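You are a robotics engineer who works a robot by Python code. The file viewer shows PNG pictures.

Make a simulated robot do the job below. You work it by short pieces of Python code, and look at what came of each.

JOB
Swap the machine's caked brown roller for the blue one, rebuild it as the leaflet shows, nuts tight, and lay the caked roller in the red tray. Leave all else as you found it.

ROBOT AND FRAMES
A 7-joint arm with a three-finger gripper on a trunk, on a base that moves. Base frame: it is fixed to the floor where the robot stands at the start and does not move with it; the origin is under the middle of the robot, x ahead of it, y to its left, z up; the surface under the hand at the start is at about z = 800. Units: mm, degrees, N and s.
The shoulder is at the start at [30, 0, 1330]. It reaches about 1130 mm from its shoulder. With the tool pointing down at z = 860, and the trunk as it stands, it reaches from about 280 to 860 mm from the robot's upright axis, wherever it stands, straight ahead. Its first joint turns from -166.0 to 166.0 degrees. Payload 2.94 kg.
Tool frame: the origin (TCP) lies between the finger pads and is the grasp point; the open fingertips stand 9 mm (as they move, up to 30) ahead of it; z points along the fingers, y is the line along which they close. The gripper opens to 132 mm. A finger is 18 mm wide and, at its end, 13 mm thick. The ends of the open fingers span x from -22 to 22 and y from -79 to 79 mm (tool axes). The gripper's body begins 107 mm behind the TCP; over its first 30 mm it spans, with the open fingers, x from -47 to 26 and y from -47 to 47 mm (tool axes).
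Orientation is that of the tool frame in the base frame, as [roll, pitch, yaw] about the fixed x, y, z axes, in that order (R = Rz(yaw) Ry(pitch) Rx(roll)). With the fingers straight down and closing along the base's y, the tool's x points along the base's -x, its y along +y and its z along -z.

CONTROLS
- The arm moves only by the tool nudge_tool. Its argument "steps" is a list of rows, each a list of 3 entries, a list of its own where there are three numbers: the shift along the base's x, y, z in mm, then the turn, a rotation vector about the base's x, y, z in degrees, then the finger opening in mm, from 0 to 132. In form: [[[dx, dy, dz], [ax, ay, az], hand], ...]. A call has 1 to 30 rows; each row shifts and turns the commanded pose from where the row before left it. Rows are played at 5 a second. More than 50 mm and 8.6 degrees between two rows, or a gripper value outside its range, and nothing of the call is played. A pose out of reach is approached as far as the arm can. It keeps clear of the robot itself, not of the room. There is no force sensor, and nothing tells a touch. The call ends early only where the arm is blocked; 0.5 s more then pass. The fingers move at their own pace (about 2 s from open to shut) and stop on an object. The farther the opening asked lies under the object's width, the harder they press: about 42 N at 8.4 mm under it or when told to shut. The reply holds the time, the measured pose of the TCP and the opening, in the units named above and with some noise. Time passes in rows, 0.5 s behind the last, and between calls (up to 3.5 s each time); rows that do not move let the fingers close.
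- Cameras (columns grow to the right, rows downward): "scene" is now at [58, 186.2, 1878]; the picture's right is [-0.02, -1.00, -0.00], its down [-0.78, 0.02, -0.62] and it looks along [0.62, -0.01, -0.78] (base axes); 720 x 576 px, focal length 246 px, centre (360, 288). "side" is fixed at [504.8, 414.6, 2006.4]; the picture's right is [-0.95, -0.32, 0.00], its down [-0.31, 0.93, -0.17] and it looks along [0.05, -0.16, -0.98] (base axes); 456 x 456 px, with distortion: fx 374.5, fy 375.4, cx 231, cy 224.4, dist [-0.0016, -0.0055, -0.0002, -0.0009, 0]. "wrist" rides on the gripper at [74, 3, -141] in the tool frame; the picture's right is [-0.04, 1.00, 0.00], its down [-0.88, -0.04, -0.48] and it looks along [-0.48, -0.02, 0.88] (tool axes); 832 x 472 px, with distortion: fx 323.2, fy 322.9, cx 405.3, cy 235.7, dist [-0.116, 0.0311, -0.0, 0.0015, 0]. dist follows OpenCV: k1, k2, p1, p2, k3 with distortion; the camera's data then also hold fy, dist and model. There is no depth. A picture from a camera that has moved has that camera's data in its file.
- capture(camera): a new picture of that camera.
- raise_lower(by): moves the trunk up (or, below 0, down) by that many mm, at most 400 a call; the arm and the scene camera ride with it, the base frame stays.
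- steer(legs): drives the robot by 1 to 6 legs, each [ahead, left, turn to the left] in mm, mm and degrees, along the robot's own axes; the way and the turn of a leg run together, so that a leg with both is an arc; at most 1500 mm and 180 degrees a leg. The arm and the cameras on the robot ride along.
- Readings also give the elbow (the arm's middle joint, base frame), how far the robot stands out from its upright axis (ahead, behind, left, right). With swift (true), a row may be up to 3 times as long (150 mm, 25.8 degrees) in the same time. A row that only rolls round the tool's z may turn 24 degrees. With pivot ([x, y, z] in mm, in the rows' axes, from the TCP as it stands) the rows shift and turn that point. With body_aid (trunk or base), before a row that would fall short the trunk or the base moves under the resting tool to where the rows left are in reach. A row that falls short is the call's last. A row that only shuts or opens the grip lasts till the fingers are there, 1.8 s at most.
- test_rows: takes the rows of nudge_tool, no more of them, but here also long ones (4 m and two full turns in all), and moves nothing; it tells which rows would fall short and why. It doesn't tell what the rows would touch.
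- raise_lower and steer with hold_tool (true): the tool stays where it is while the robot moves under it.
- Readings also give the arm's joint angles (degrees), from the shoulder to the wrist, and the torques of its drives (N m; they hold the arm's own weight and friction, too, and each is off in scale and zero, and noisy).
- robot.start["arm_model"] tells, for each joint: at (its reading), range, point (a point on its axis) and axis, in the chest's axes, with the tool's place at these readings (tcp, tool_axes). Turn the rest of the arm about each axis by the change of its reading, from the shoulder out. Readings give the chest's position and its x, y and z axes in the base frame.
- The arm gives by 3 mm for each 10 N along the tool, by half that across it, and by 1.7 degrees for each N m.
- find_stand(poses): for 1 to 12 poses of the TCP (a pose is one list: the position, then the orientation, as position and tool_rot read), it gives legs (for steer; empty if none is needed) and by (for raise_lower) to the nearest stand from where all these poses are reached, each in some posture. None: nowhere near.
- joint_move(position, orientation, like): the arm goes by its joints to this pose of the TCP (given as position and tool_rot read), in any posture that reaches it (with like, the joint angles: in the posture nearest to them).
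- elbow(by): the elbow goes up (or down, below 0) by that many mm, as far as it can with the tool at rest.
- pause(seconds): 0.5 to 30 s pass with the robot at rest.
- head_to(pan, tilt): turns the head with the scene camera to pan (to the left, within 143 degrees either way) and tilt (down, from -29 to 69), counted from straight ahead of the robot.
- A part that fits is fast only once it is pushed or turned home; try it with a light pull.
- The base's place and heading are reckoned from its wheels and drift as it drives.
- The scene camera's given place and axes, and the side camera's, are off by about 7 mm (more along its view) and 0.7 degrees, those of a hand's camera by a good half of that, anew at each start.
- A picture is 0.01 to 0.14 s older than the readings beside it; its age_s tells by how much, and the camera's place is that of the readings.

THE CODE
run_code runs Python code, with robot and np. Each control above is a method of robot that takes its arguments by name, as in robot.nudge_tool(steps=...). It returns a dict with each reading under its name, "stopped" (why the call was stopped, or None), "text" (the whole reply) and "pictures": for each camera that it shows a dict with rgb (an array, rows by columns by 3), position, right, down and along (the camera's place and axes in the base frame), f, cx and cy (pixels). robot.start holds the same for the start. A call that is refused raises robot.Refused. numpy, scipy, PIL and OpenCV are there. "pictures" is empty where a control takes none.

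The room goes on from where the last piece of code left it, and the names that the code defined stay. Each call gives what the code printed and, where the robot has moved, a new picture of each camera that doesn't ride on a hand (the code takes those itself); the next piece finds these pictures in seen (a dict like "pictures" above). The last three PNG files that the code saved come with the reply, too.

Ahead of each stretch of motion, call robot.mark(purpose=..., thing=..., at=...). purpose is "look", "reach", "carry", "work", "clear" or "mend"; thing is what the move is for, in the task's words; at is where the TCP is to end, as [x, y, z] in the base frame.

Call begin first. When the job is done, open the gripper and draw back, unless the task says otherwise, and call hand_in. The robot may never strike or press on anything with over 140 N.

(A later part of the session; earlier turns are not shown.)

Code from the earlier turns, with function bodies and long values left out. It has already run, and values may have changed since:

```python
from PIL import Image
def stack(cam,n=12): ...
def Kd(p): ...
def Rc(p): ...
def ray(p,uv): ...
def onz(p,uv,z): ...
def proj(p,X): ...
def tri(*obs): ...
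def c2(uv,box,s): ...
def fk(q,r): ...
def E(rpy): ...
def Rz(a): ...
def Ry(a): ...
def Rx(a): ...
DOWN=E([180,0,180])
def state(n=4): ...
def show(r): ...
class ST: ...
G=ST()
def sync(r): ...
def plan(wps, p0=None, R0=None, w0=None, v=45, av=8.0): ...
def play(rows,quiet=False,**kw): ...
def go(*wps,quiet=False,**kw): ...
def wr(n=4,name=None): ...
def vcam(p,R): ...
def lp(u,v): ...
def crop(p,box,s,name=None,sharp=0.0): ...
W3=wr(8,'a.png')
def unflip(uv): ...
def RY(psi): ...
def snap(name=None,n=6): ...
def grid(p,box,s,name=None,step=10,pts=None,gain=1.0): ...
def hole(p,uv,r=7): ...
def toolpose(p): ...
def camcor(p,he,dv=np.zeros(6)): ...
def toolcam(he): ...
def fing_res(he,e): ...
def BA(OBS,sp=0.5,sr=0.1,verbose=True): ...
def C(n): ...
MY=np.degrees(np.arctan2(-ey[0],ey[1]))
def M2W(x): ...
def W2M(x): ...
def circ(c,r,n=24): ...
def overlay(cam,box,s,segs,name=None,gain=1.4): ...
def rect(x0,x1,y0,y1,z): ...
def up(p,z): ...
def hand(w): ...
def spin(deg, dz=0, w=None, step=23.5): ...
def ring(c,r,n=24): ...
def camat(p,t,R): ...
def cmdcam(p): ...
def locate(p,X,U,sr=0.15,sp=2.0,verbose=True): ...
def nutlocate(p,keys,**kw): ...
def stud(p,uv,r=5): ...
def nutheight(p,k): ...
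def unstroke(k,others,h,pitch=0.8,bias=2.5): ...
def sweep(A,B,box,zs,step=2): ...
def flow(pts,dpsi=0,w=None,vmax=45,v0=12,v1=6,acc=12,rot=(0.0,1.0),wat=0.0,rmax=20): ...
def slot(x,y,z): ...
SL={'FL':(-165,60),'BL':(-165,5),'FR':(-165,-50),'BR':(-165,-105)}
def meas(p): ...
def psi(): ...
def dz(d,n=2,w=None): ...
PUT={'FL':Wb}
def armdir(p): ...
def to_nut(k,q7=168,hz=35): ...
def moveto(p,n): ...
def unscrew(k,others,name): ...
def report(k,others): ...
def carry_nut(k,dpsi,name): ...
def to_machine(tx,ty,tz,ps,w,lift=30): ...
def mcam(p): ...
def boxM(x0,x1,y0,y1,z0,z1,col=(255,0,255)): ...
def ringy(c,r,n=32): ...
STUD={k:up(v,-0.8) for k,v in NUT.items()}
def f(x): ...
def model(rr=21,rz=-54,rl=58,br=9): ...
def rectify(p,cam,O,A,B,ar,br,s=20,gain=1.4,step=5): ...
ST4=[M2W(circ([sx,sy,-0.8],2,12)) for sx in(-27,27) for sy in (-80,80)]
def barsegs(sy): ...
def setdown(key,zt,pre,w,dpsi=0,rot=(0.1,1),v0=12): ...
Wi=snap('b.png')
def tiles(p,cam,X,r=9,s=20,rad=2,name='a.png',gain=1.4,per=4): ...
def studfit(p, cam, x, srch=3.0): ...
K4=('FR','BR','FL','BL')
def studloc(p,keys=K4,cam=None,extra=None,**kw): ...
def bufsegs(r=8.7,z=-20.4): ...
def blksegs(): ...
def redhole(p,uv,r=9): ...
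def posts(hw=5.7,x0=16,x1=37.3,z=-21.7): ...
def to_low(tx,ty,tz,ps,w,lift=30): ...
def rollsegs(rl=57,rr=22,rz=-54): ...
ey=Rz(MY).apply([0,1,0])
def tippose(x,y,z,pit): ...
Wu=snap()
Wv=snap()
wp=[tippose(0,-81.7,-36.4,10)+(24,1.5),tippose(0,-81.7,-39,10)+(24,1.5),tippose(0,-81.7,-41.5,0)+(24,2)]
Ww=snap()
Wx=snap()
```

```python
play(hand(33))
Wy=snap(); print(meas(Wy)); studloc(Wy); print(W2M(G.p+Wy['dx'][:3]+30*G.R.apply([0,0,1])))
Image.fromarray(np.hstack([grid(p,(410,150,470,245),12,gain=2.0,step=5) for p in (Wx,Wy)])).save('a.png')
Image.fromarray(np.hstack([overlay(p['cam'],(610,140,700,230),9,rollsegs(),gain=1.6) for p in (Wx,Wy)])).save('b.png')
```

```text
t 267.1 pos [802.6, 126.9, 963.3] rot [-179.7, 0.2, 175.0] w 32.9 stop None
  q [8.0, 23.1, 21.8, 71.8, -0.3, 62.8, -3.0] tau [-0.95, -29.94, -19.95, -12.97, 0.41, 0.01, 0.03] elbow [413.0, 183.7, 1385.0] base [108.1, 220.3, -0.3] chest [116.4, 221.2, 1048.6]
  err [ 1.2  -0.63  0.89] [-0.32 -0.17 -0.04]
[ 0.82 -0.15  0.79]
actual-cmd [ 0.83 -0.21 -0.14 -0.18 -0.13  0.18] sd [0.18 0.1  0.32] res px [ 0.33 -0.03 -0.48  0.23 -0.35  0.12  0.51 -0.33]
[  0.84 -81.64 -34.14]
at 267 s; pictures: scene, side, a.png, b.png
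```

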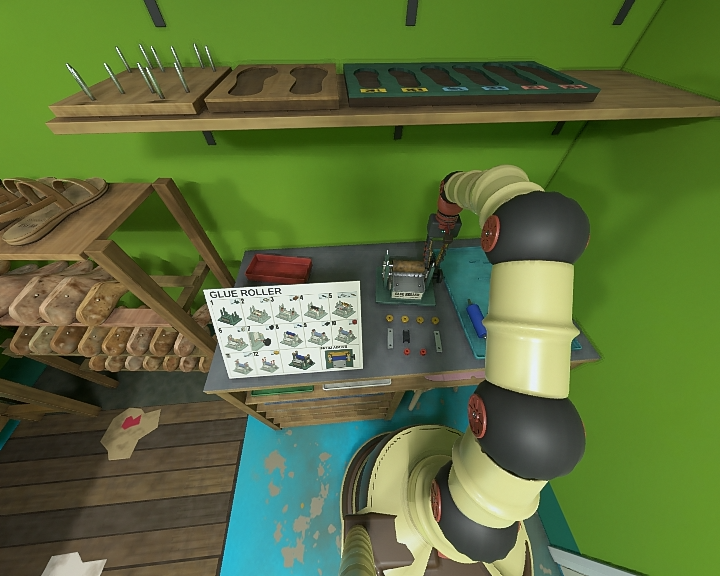

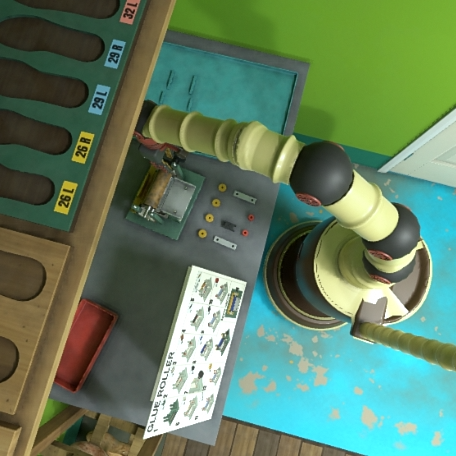

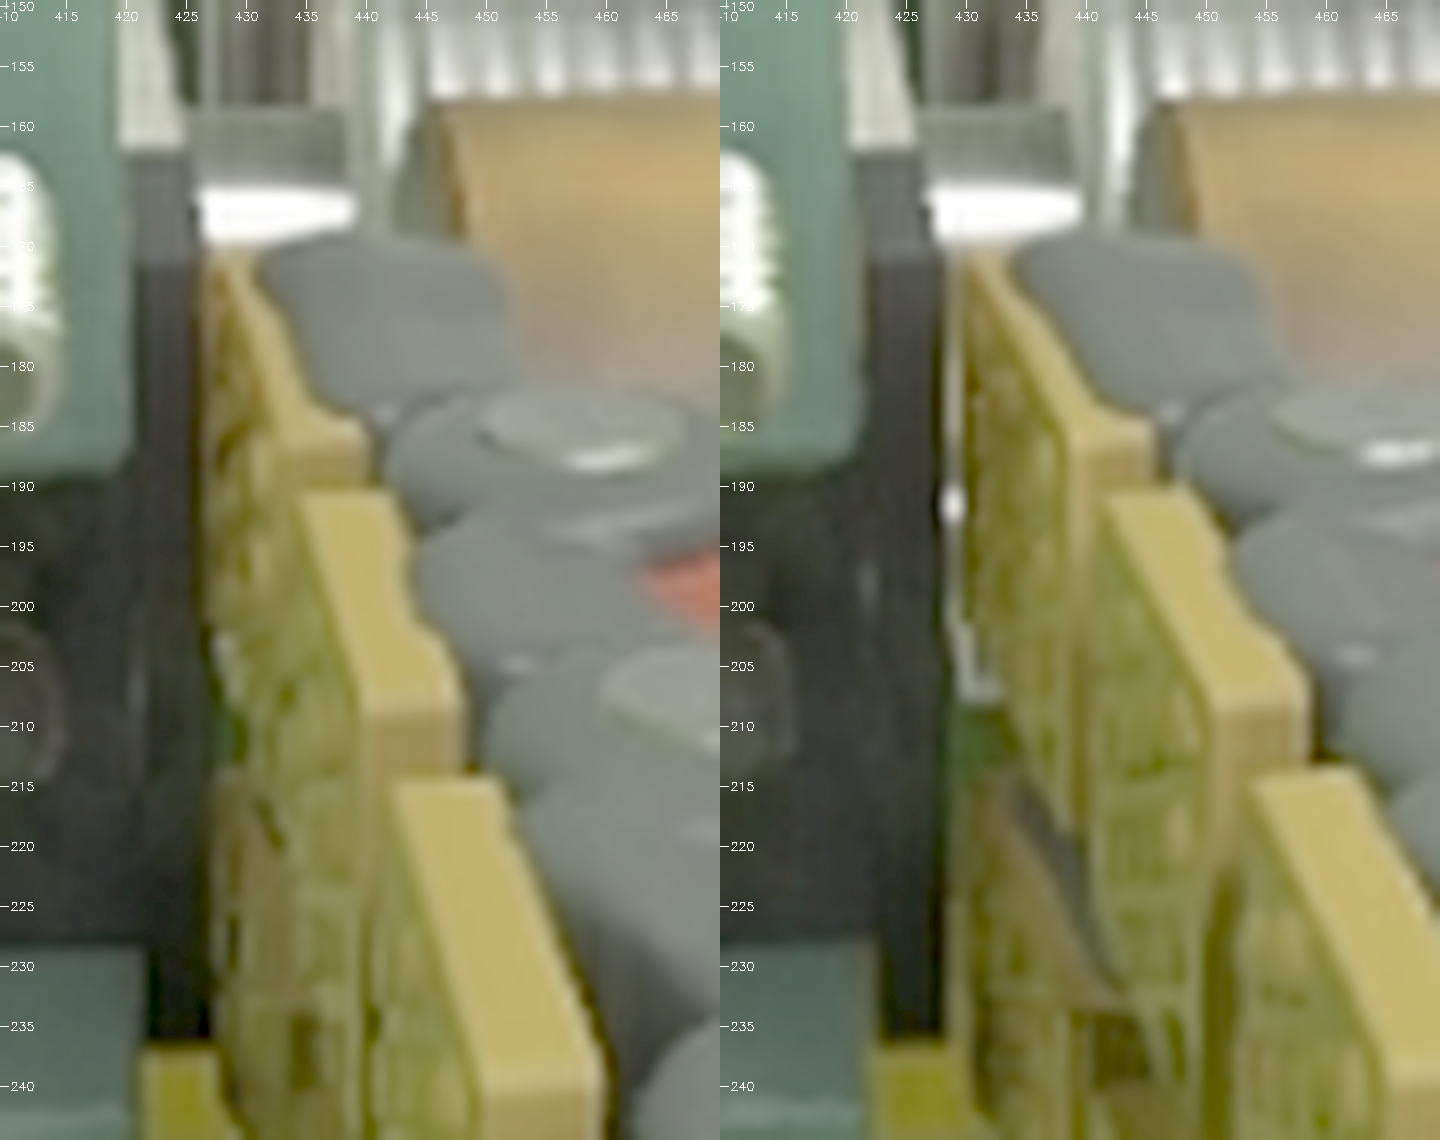

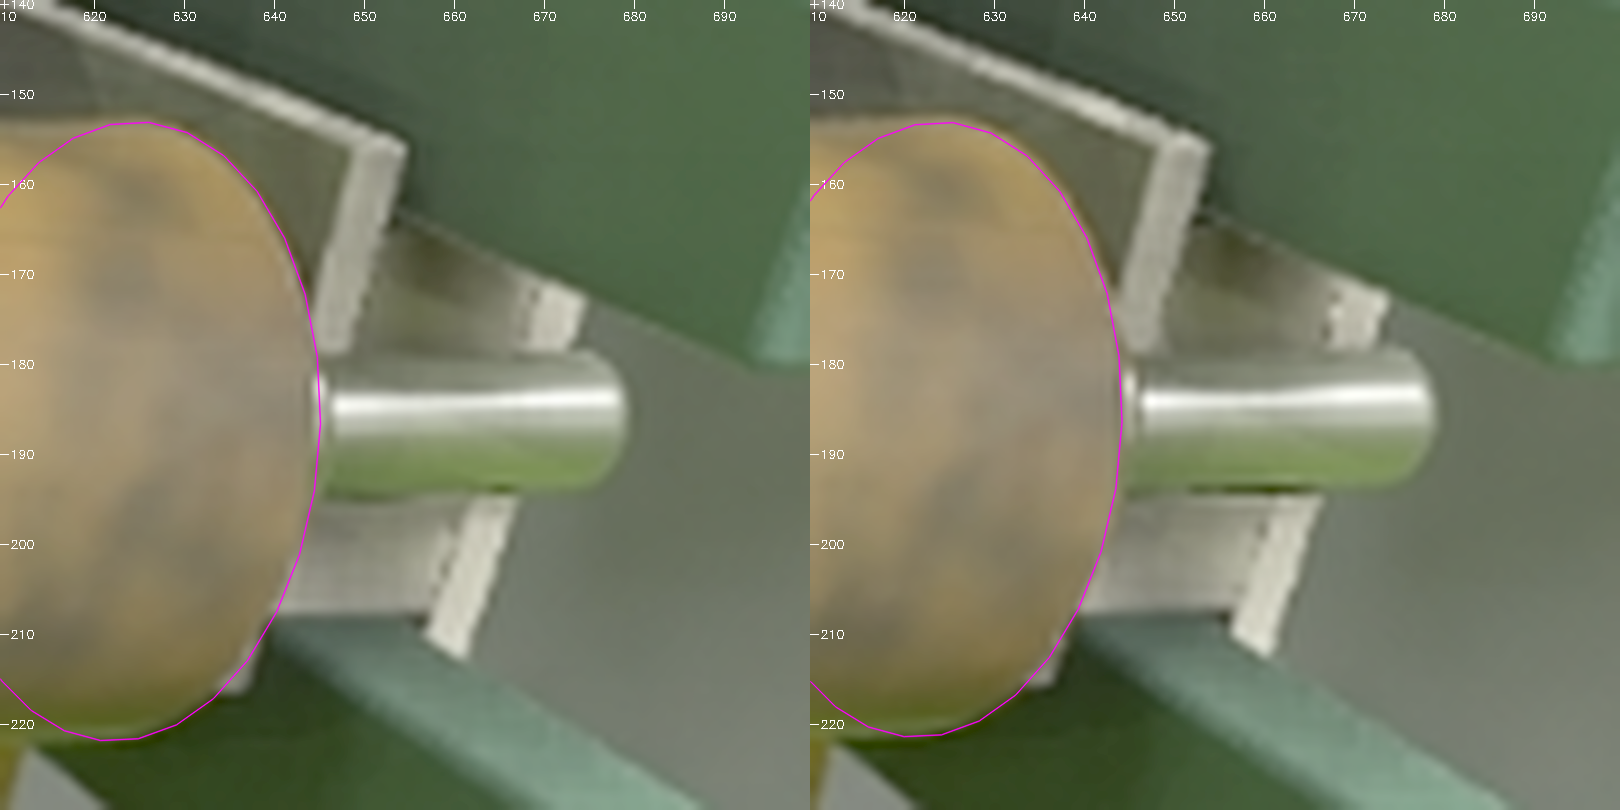

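```python
def leanpose(x,y,z,lean,w,side=+1):
    # pose from the place of the inner pad's tip; side=+1: the two fingers are the inner ones
    R=Rz(MY)*Rx(lean*side)*DOWN
    return M2W([x,y,z])-R.apply([0,side*(w/2+0.3),30]),R
G.p=G.p+[0.8,0,0]
wp=[leanpose(0,-69.2,-32.5,6,25)+(25,8),leanpose(0,-69.2,-32.5,12,25)+(25,8),leanpose(0,-69.2,-32.5,12,25)+(25,8),leanpose(0,-69.1,-40,12,25)+(25,2)]
play(plan(wp,av=6))
Wz=snap(); print(meas(Wz)); studloc(Wz); print(W2M(G.p+Wz['dx'][:3]+G.R.apply([0,12.8,30])))
overlay(Wz['cam'],(365,130,485,280),9,ST4+posts()+blksegs()+rollsegs(),'a.png',gain=1.8);
```

```text
t 268.6 pos [801.6, 120.2, 957.4] rot [168.1, 0.3, 175.0] w 25.4 stop None
  q [13.4, 24.3, 22.0, 71.2, 13.2, 64.4, -14.5] tau [1.08, -27.31, -17.22, -10.67, 0.1, 0.1, 0.11] elbow [412.3, 156.0, 1379.3] base [108.1, 220.3, -0.3] chest [116.2, 221.1, 1048.6]
  err [ 0.75 -0.99  4.31] [-0.13 -0.29 -0.04]
[ 0.06 -1.04  4.76]
actual-cmd [-0.34 -0.73  3.72 -0.1  -0.13  0.03] sd [0.21 0.14 0.35] res px [-0.2  -0.37  0.26  0.42 -0.15  0.25  0.13 -0.24]
[ -0.28 -69.85 -36.28]
at 269 s; pictures: scene, side, a.png
```

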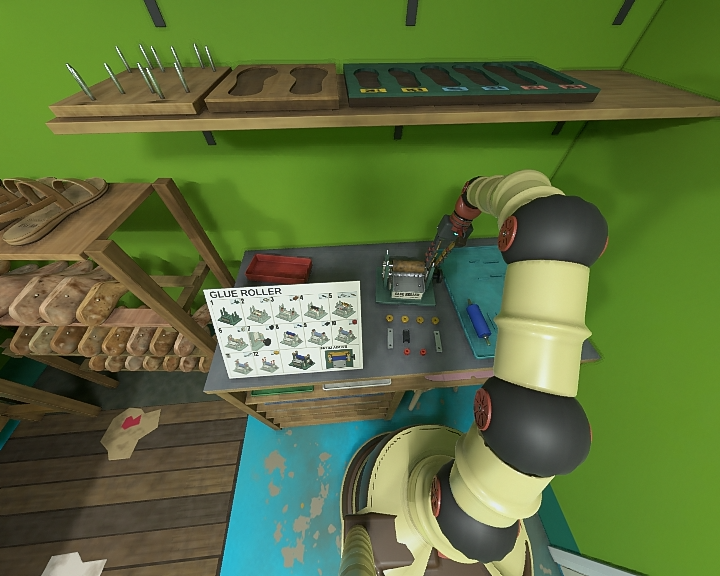

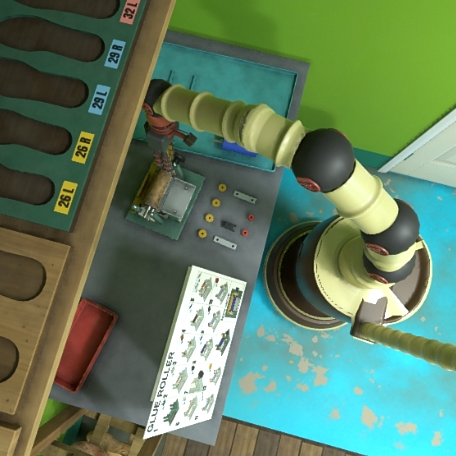

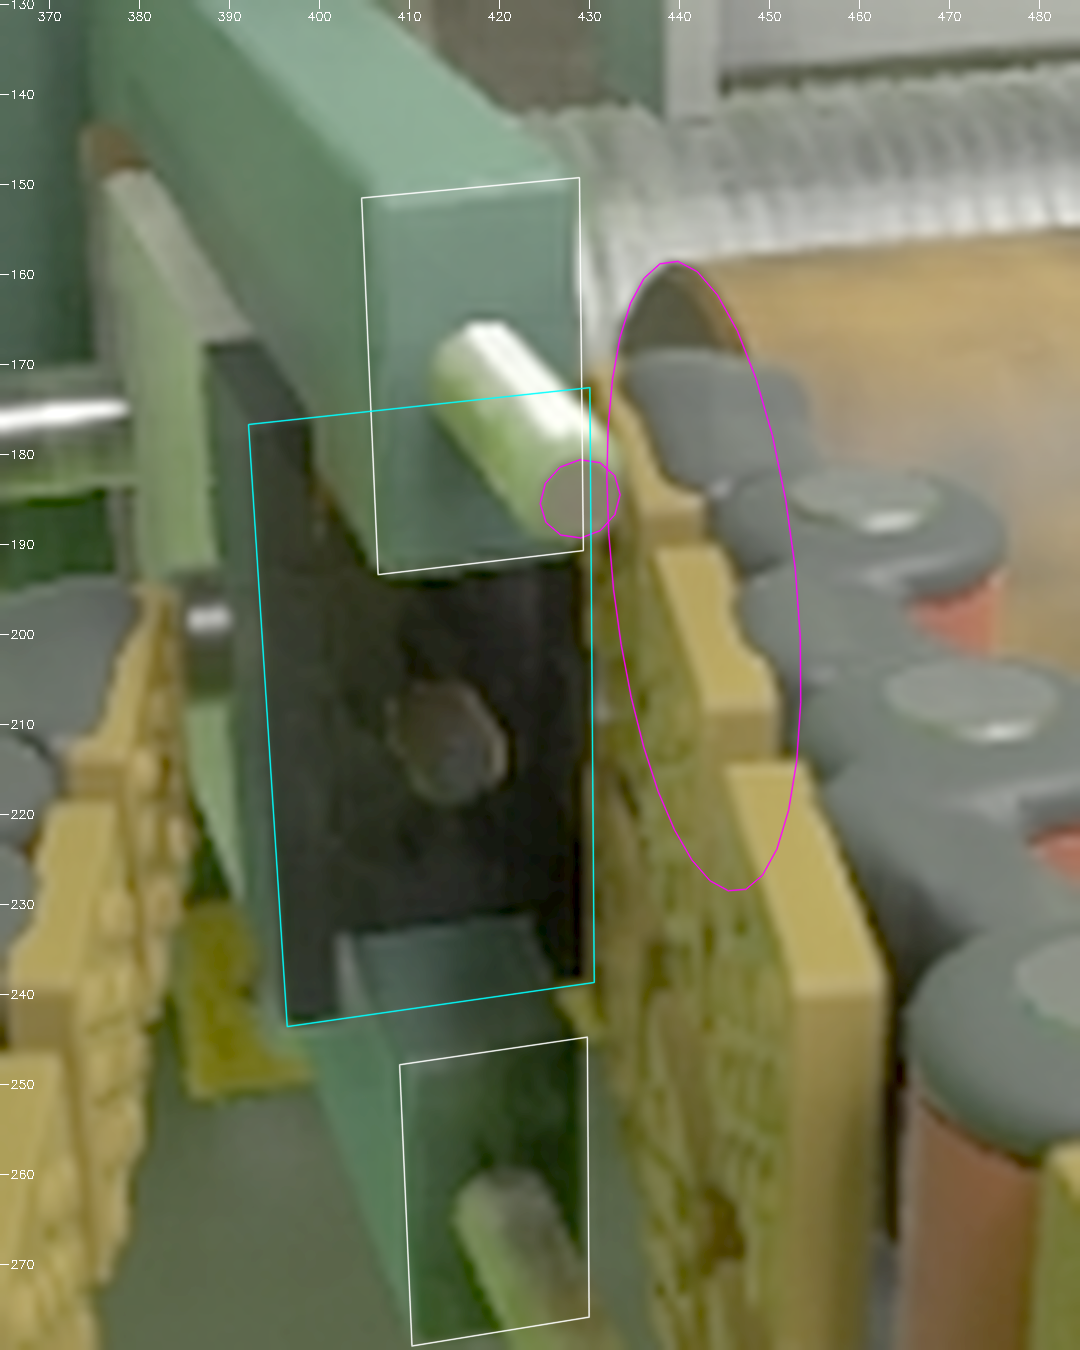

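```python
wp=[leanpose(0,-69.1,-34,12,25)+(25,6),leanpose(0,-67.8,-33.5,12,25)+(25,8),leanpose(0,-67.8,-33.5,12,25)+(25,8),leanpose(0,-67.8,-40,12,25)+(25,2)]
play(plan(wp,av=6))
Wz2=snap(); print(meas(Wz2)); studloc(Wz2); print(W2M(G.p+Wz2['dx'][:3]+G.R.apply([0,12.8,30])))
overlay(Wz2['cam'],(365,130,485,280),9,ST4+posts()+blksegs()+rollsegs(),'a.png',gain=1.8);
```

```text
t 270.2 pos [801.5, 121.5, 954.6] rot [168.2, 0.2, 175.1] w 25.4 stop None
  q [13.3, 24.3, 22.1, 71.3, 13.1, 64.1, -14.5] tau [0.39, -28.62, -18.84, -12.0, 0.24, -0.14, 0.1] elbow [418.4, 155.4, 1378.0] base [108.1, 220.3, -0.3] chest [116.2, 221.0, 1048.6]
  err [ 0.54 -0.99  1.51] [-0.22 -0.18  0.06]
[ 0.31 -0.92  2.1 ]
actual-cmd [-0.9  -1.    1.88 -0.17 -0.05  0.09] sd [0.21 0.14 0.35] res px [ 0.04 -0.16  0.03  0.31 -0.05 -0.08 -0.05 -0.05]
[ -0.81 -68.87 -38.12]
at 270 s; pictures: scene, side, a.png
```

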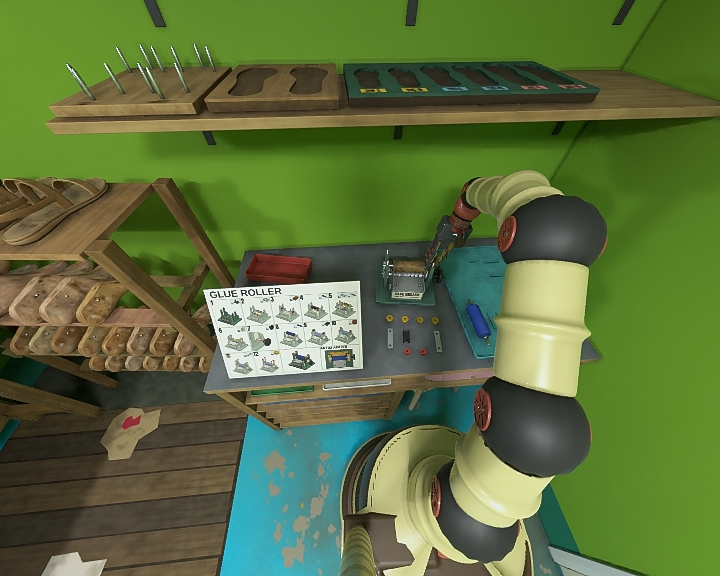

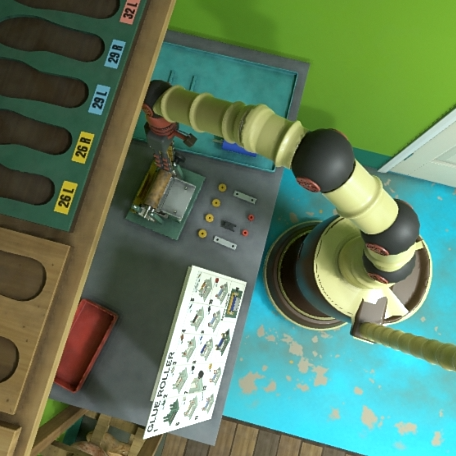

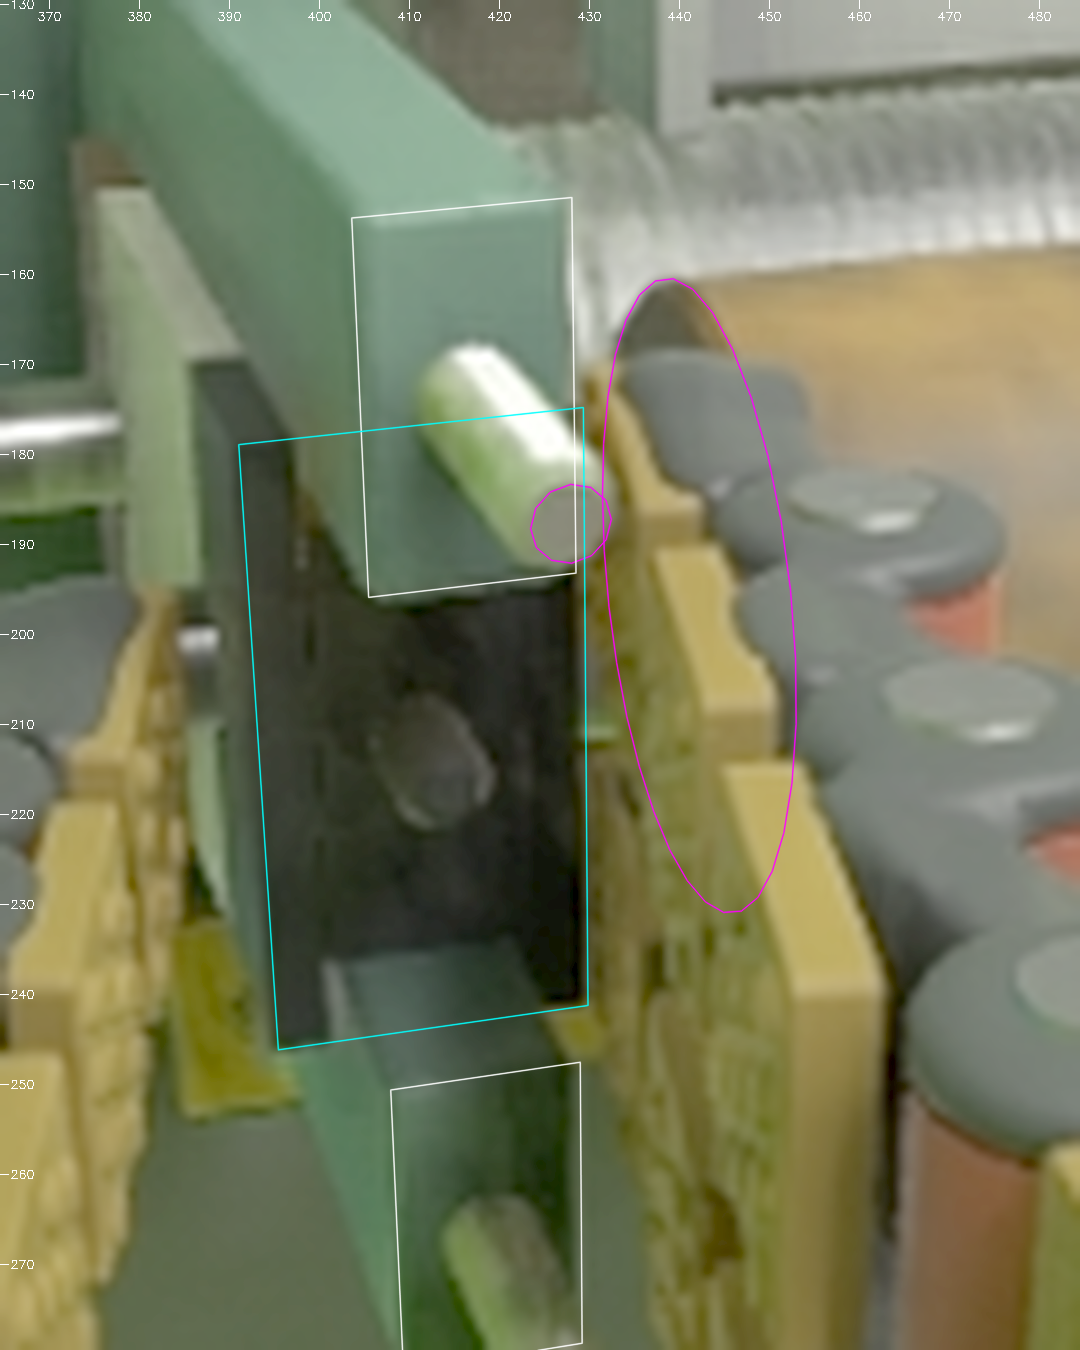

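```python
wp=[leanpose(0,-68.1,-42,9,25)+(25,3),leanpose(0,-69.2,-42.5,0,25)+(25,3)]
play(plan(wp,av=3))
Wz3=snap(); print(meas(Wz3)); studloc(Wz3); print(W2M(G.p+Wz3['dx'][:3]+G.R.apply([0,12.8,30])))
overlay(Wz3['cam'],(365,130,485,280),9,ST4+posts()+blksegs()+rollsegs(),'a.png',gain=1.8);
```

```text
t 271.3 pos [801.7, 125.6, 954.9] rot [-179.9, 0.2, 175.1] w 25.4 stop None
  q [8.3, 23.1, 22.3, 72.3, 0.0, 61.7, -3.4] tau [1.33, -31.23, -20.22, -12.38, -0.06, 0.13, 0.09] elbow [415.2, 183.5, 1383.6] base [108.1, 220.2, -0.3] chest [117.1, 222.6, 1047.1]
  err [ 0.34 -1.43  0.99] [-0.12 -0.19  0.06]
[-0.09 -1.46  0.1 ]
actual-cmd [-0.79 -0.59 -1.19  0.02  0.    0.01] sd [0.18 0.09 0.3 ] res px [-0.28 -0.12  0.31  0.03  0.    0.17  0.01 -0.1 ]
[ -0.74 -69.85 -43.69]
at 271 s; pictures: scene, side, a.png
```

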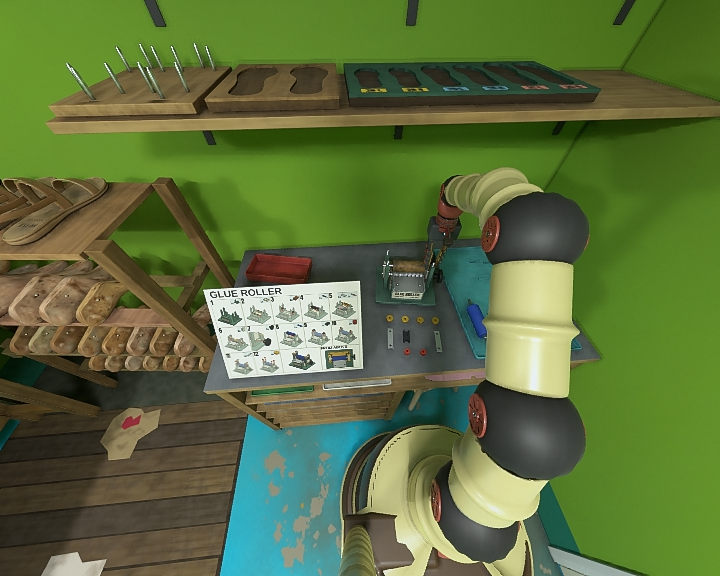

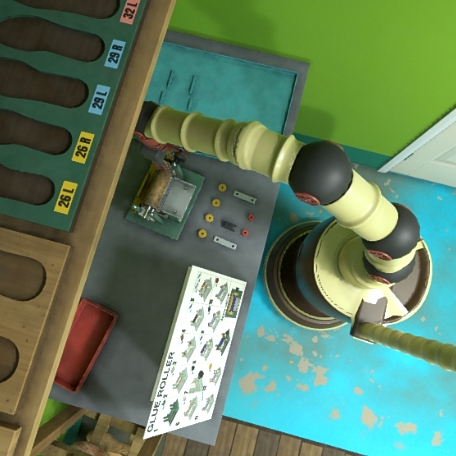

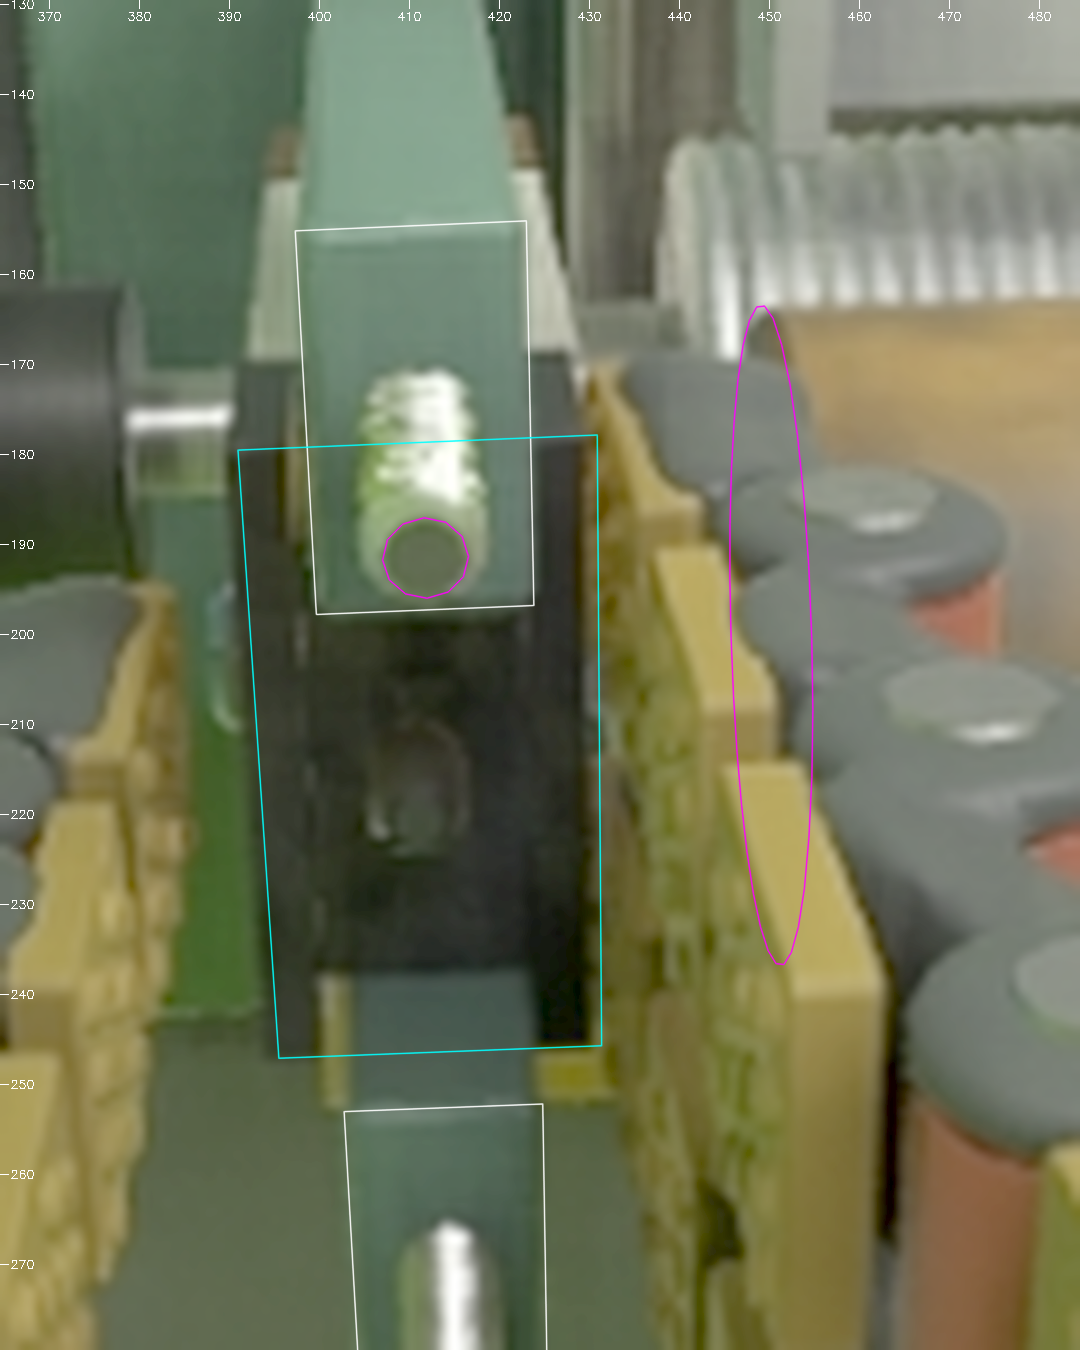

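```python
play([[(1.0*ey).tolist(),[0,0,0],11.0],[(1.1*ey).tolist(),[0,0,0],11.0]]+dz(0,2,11),quiet=True)
p=snap(); studloc(p); print(G.r['gripper_width'],W2M(G.p+p['dx'][:3])); Wgr=p
assert 20<G.r['gripper_width']<22.5
robot.mark(purpose='carry',thing='right black block',at=slot(*SL['blkR'],838).tolist())
play([[[0,0,d],[0,0,0],11.0] for d in (2,3,4,5,6)])
Wr2=snap('b.png'); print(meas(Wr2)); studloc(Wr2); print(W2M(G.p+Wr2['dx'][:3]))
overlay(Wr2['cam'],(355,130,475,280),9,ST4+posts()+rollsegs(),'a.png',gain=1.8);
```

```text
actual-cmd [-0.13 -0.49 -1.68 -0.04  0.07  0.05] sd [0.18 0.09 0.3 ] res px [-0.18 -0.04  0.21  0.05  0.08  0.14 -0.1  -0.18]
21.4 [ -0.08 -80.39 -14.18]
t 274.0 pos [803.1, 128.1, 974.1] rot [-179.8, 0.1, 175.1] w 21.4 stop None
  q [8.0, 22.7, 21.3, 71.7, 0.0, 64.0, -3.2] tau [-0.4, -32.22, -21.26, -13.17, -0.04, 0.0, 0.02] elbow [408.8, 182.1, 1386.4] base [108.1, 220.3, -0.3] chest [116.2, 222.4, 1048.3]
  err [ 1.56 -1.02  0.19] [-0.21 -0.08  0.06]
[ 0.14 -0.12 -0.18]
actual-cmd [-0.31 -0.12 -0.42 -0.09  0.07  0.07] sd [0.18 0.11 0.33] res px [ 0.22  0.14 -0.24  0.04  0.14 -0.13 -0.18 -0.07]
[ -0.29 -80.04   7.08]
at 274 s; pictures: scene, side, b.png, a.png
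```

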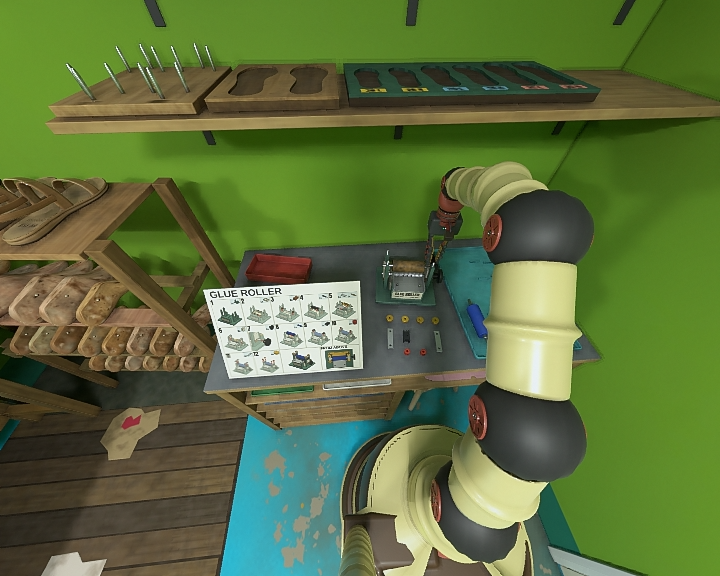

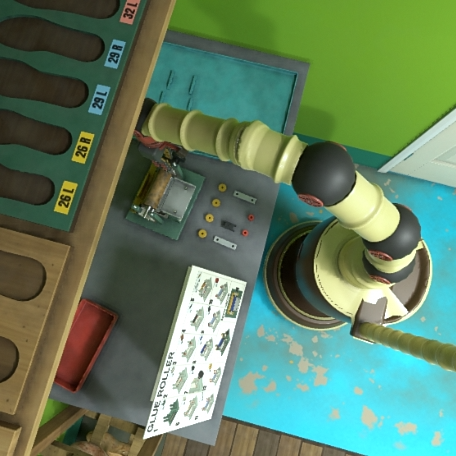

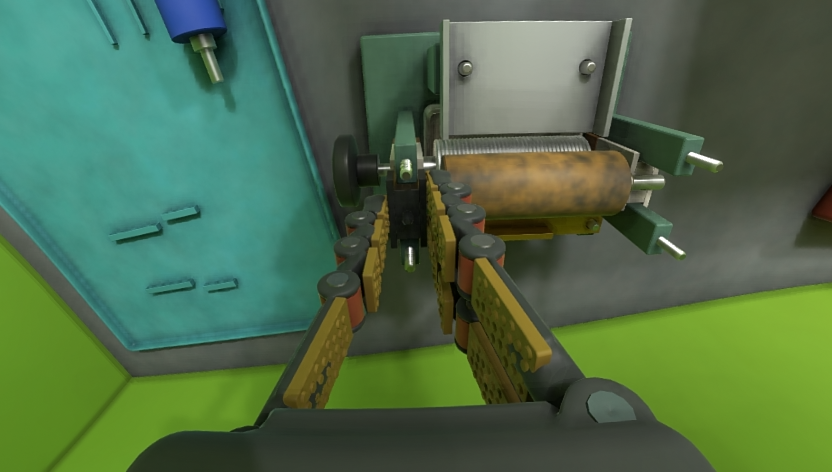

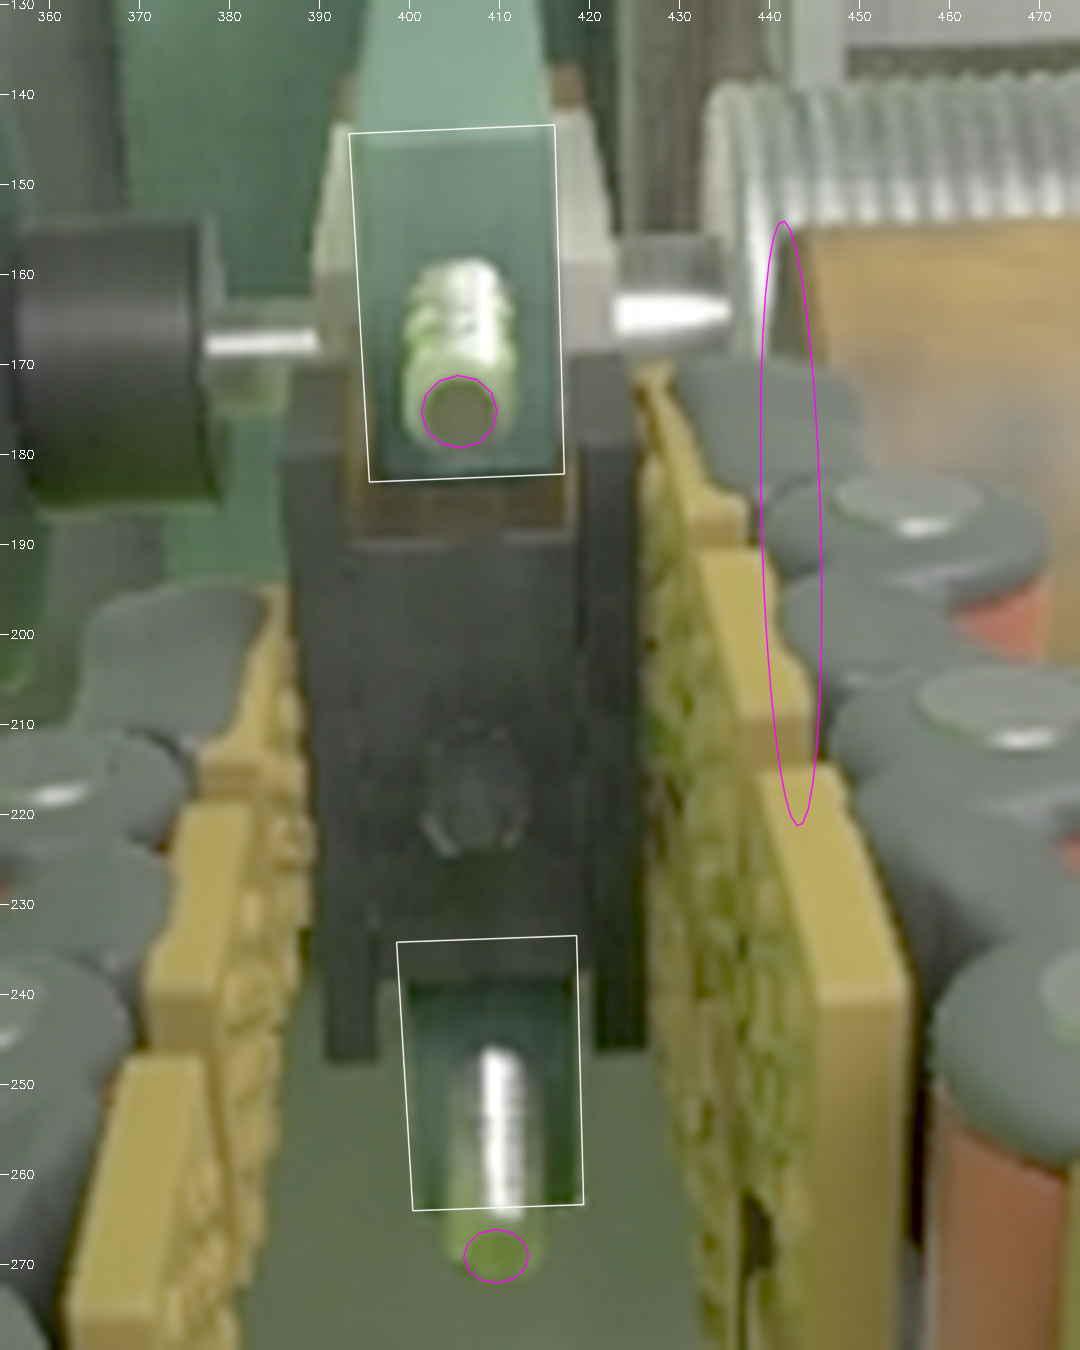

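```python
G.p=G.p+Wr2['dx'][:3]*[0,0,.7]
setdown('blkR',836.5,[up(G.p,18),M2W([0,-80,47]),M2W([-35,-78,55]),slot(-125,-65,1005),slot(-205,-53,935)],32,v0=8)
Image.fromarray(np.hstack([grid(p,(365,150,455,260),8,gain=1.6) for p in (PUT['blkR0'],PUT['blkR'])])).save('c.png')
robot.mark(purpose='reach',thing='caked roller',at=M2W([0,0,-38]).tolist())
rows=flow([up(G.p,35),slot(-185,-32,945),slot(-90,-8,1000),M2W([-20,0,32]),M2W([0,0,12])],dpsi=90,rot=(0.12,.95),w=62,wat=.25,v1=5)
play(rows)
Wra=snap('b.png'); print(meas(Wra))
overlay(mcam(Wra),(300,20,520,340),4,ST4+posts()+rollsegs(),'a.png',gain=1.6);
```

```text
pre [-1.28 -1.04  0.54]
t 278.4 pos [569.1, 178.3, 836.3] rot [-179.8, 0.1, 175.1] w 31.2 stop None
  q [5.7, -2.2, 39.7, 108.3, -0.1, 33.8, -0.7] tau [0.32, -18.67, -16.0, -9.43, 0.11, 0.01, 0.02] elbow [300.1, 204.1, 1422.8] base [108.1, 220.3, -0.3] chest [113.2, 222.2, 1048.4]
  err [-0.9  -0.92 -0.2 ] [-0.21 -0.08  0.06]
[-1.84 -0.85 -1.02]
t 281.5 pos [808.9, 207.4, 979.4] rot [-179.9, 0.2, -94.9] w 61.5 stop None
  q [1.3, 22.4, 21.1, 71.7, 0.3, 64.4, -86.6] tau [-0.3, -31.4, -21.21, -12.68, -0.02, 0.02, 0.06] elbow [406.0, 214.6, 1390.1] base [108.1, 220.3, -0.3] chest [116.1, 222.6, 1047.6]
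  err [ 0.46 -1.32  0.99] [ 0.19 -0.12  0.06]
[-0.46 -1.09  0.6 ]
at 281 s; pictures: scene, side, c.png, b.png, a.png
```

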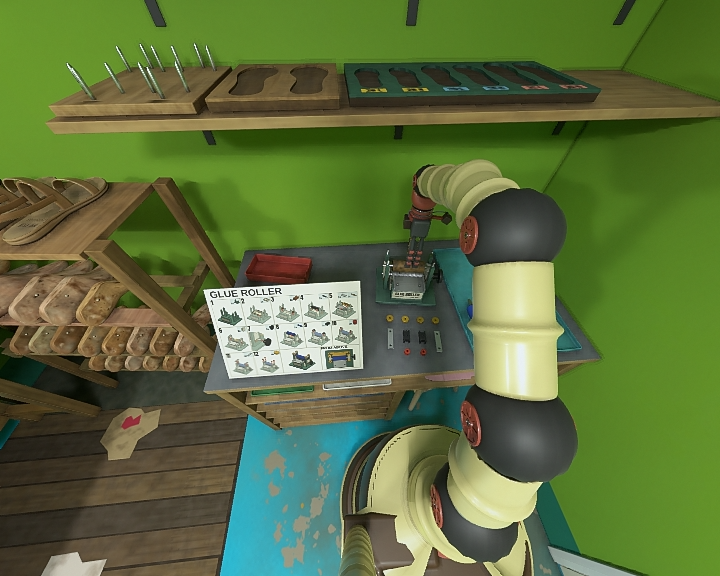

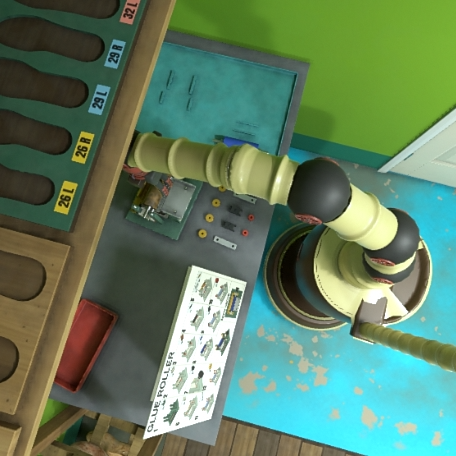

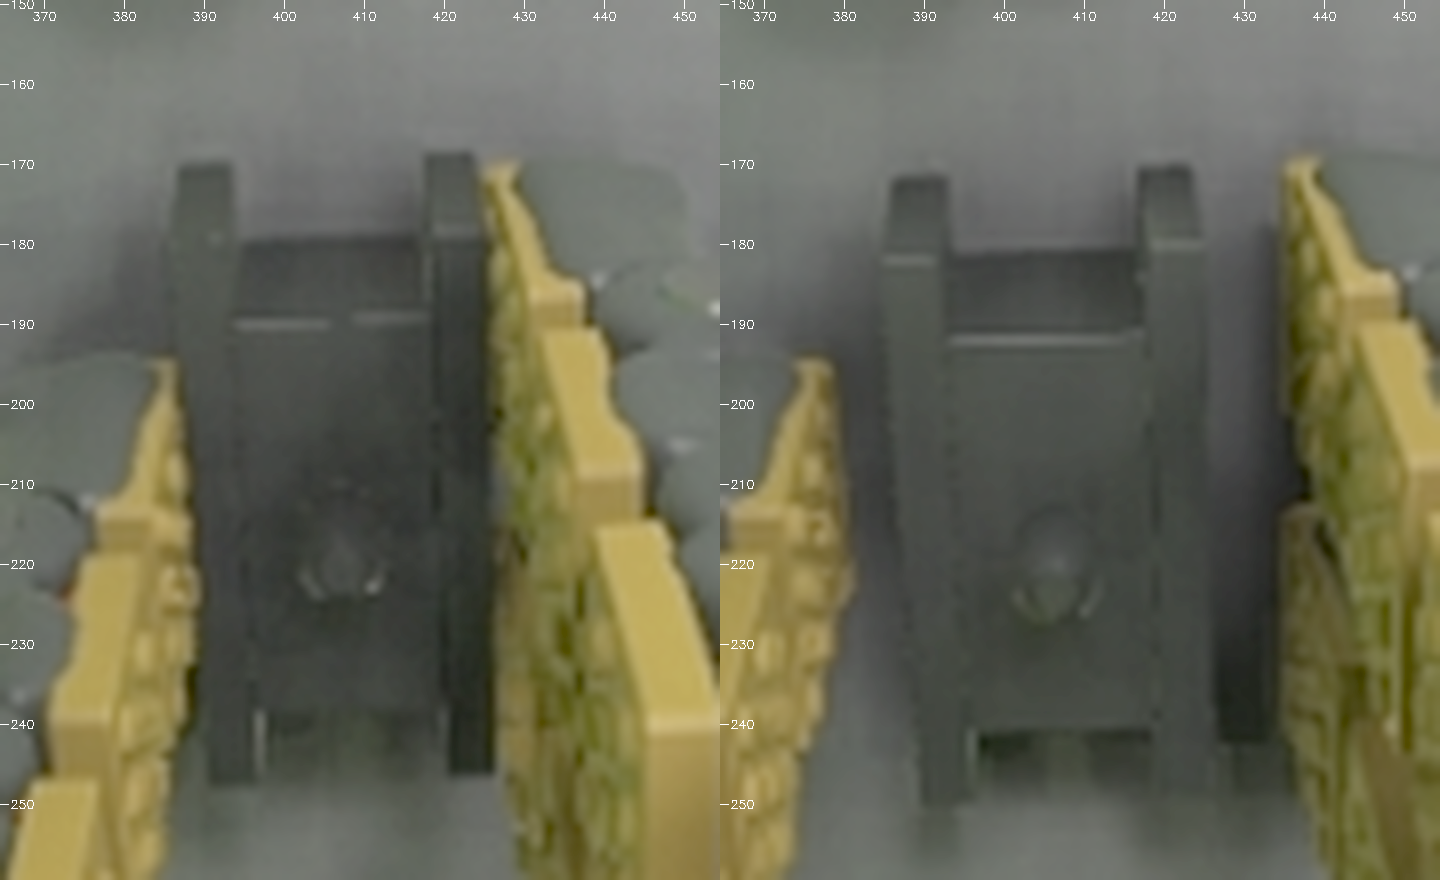

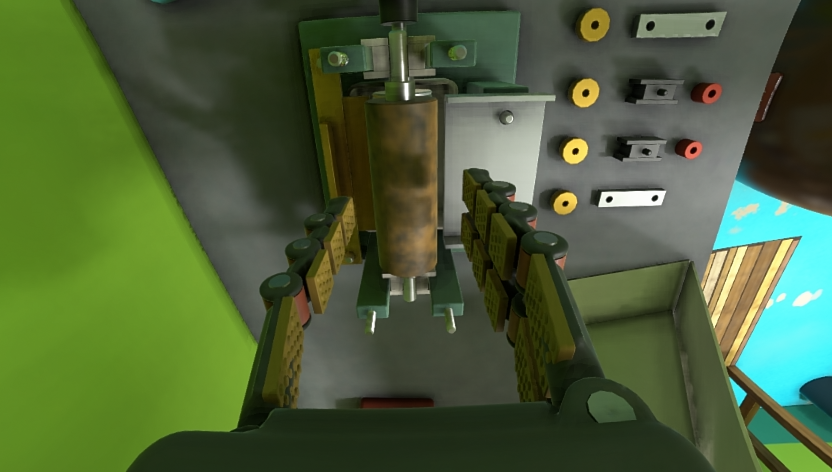

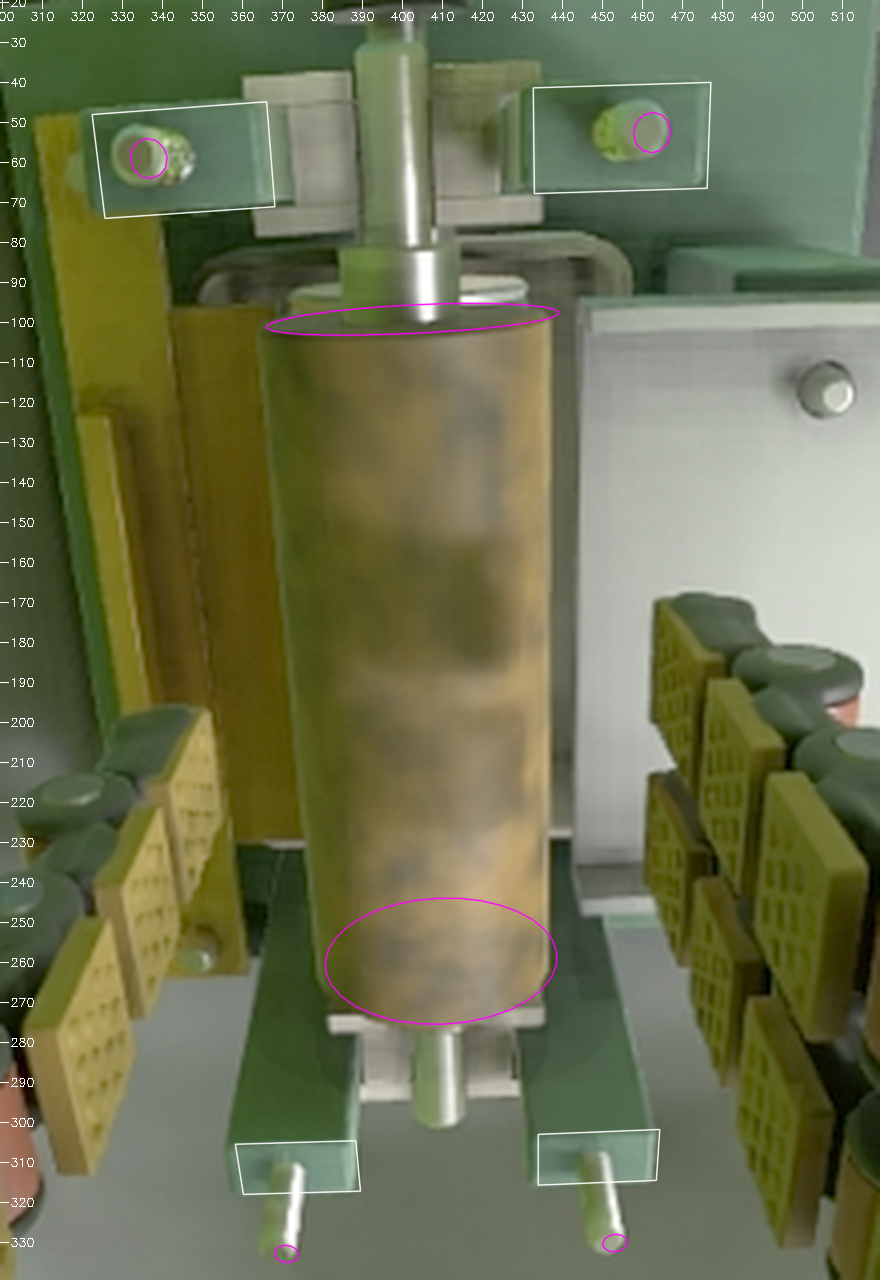

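```python
x=locate(Wra,[STUD[k] for k in K4],[(459.3,52.3),(333.7,58.3),(451.2,330.6),(368.6,332.8)])
studloc(Wra,cam=Wra['cam'])
print(W2M(G.p+Wra['dx'][:3]))
tiles(Wra,Wra['cam'],[STUD[k] for k in K4],name='c.png')
grid(W3,(640,200,832,320),8,'a.png',gain=1.5)
grid(Wi,(655,95,832,245),7,'b.png',gain=1.5);
```

```text
actual-cmd [-1.8  -0.71  0.42 -0.1  -0.03  0.07] sd [0.09 0.09 0.22] res px [ 0.21 -0.21 -0.12  0.24 -0.21 -0.22  0.12  0.15]
actual-cmd [-1.75 -0.64  0.09 -0.09 -0.03  0.09] sd [0.09 0.09 0.22] res px [ 0.15 -0.04 -0.16  0.06 -0.22 -0.16  0.26  0.12]
[-1.69 -0.79 12.09]
[459.81  51.9 ]
[333.57  58.3 ]
[451.06 330.67]
[368.67 333.22]
at 281 s; pictures: c.png, a.png, b.png
```

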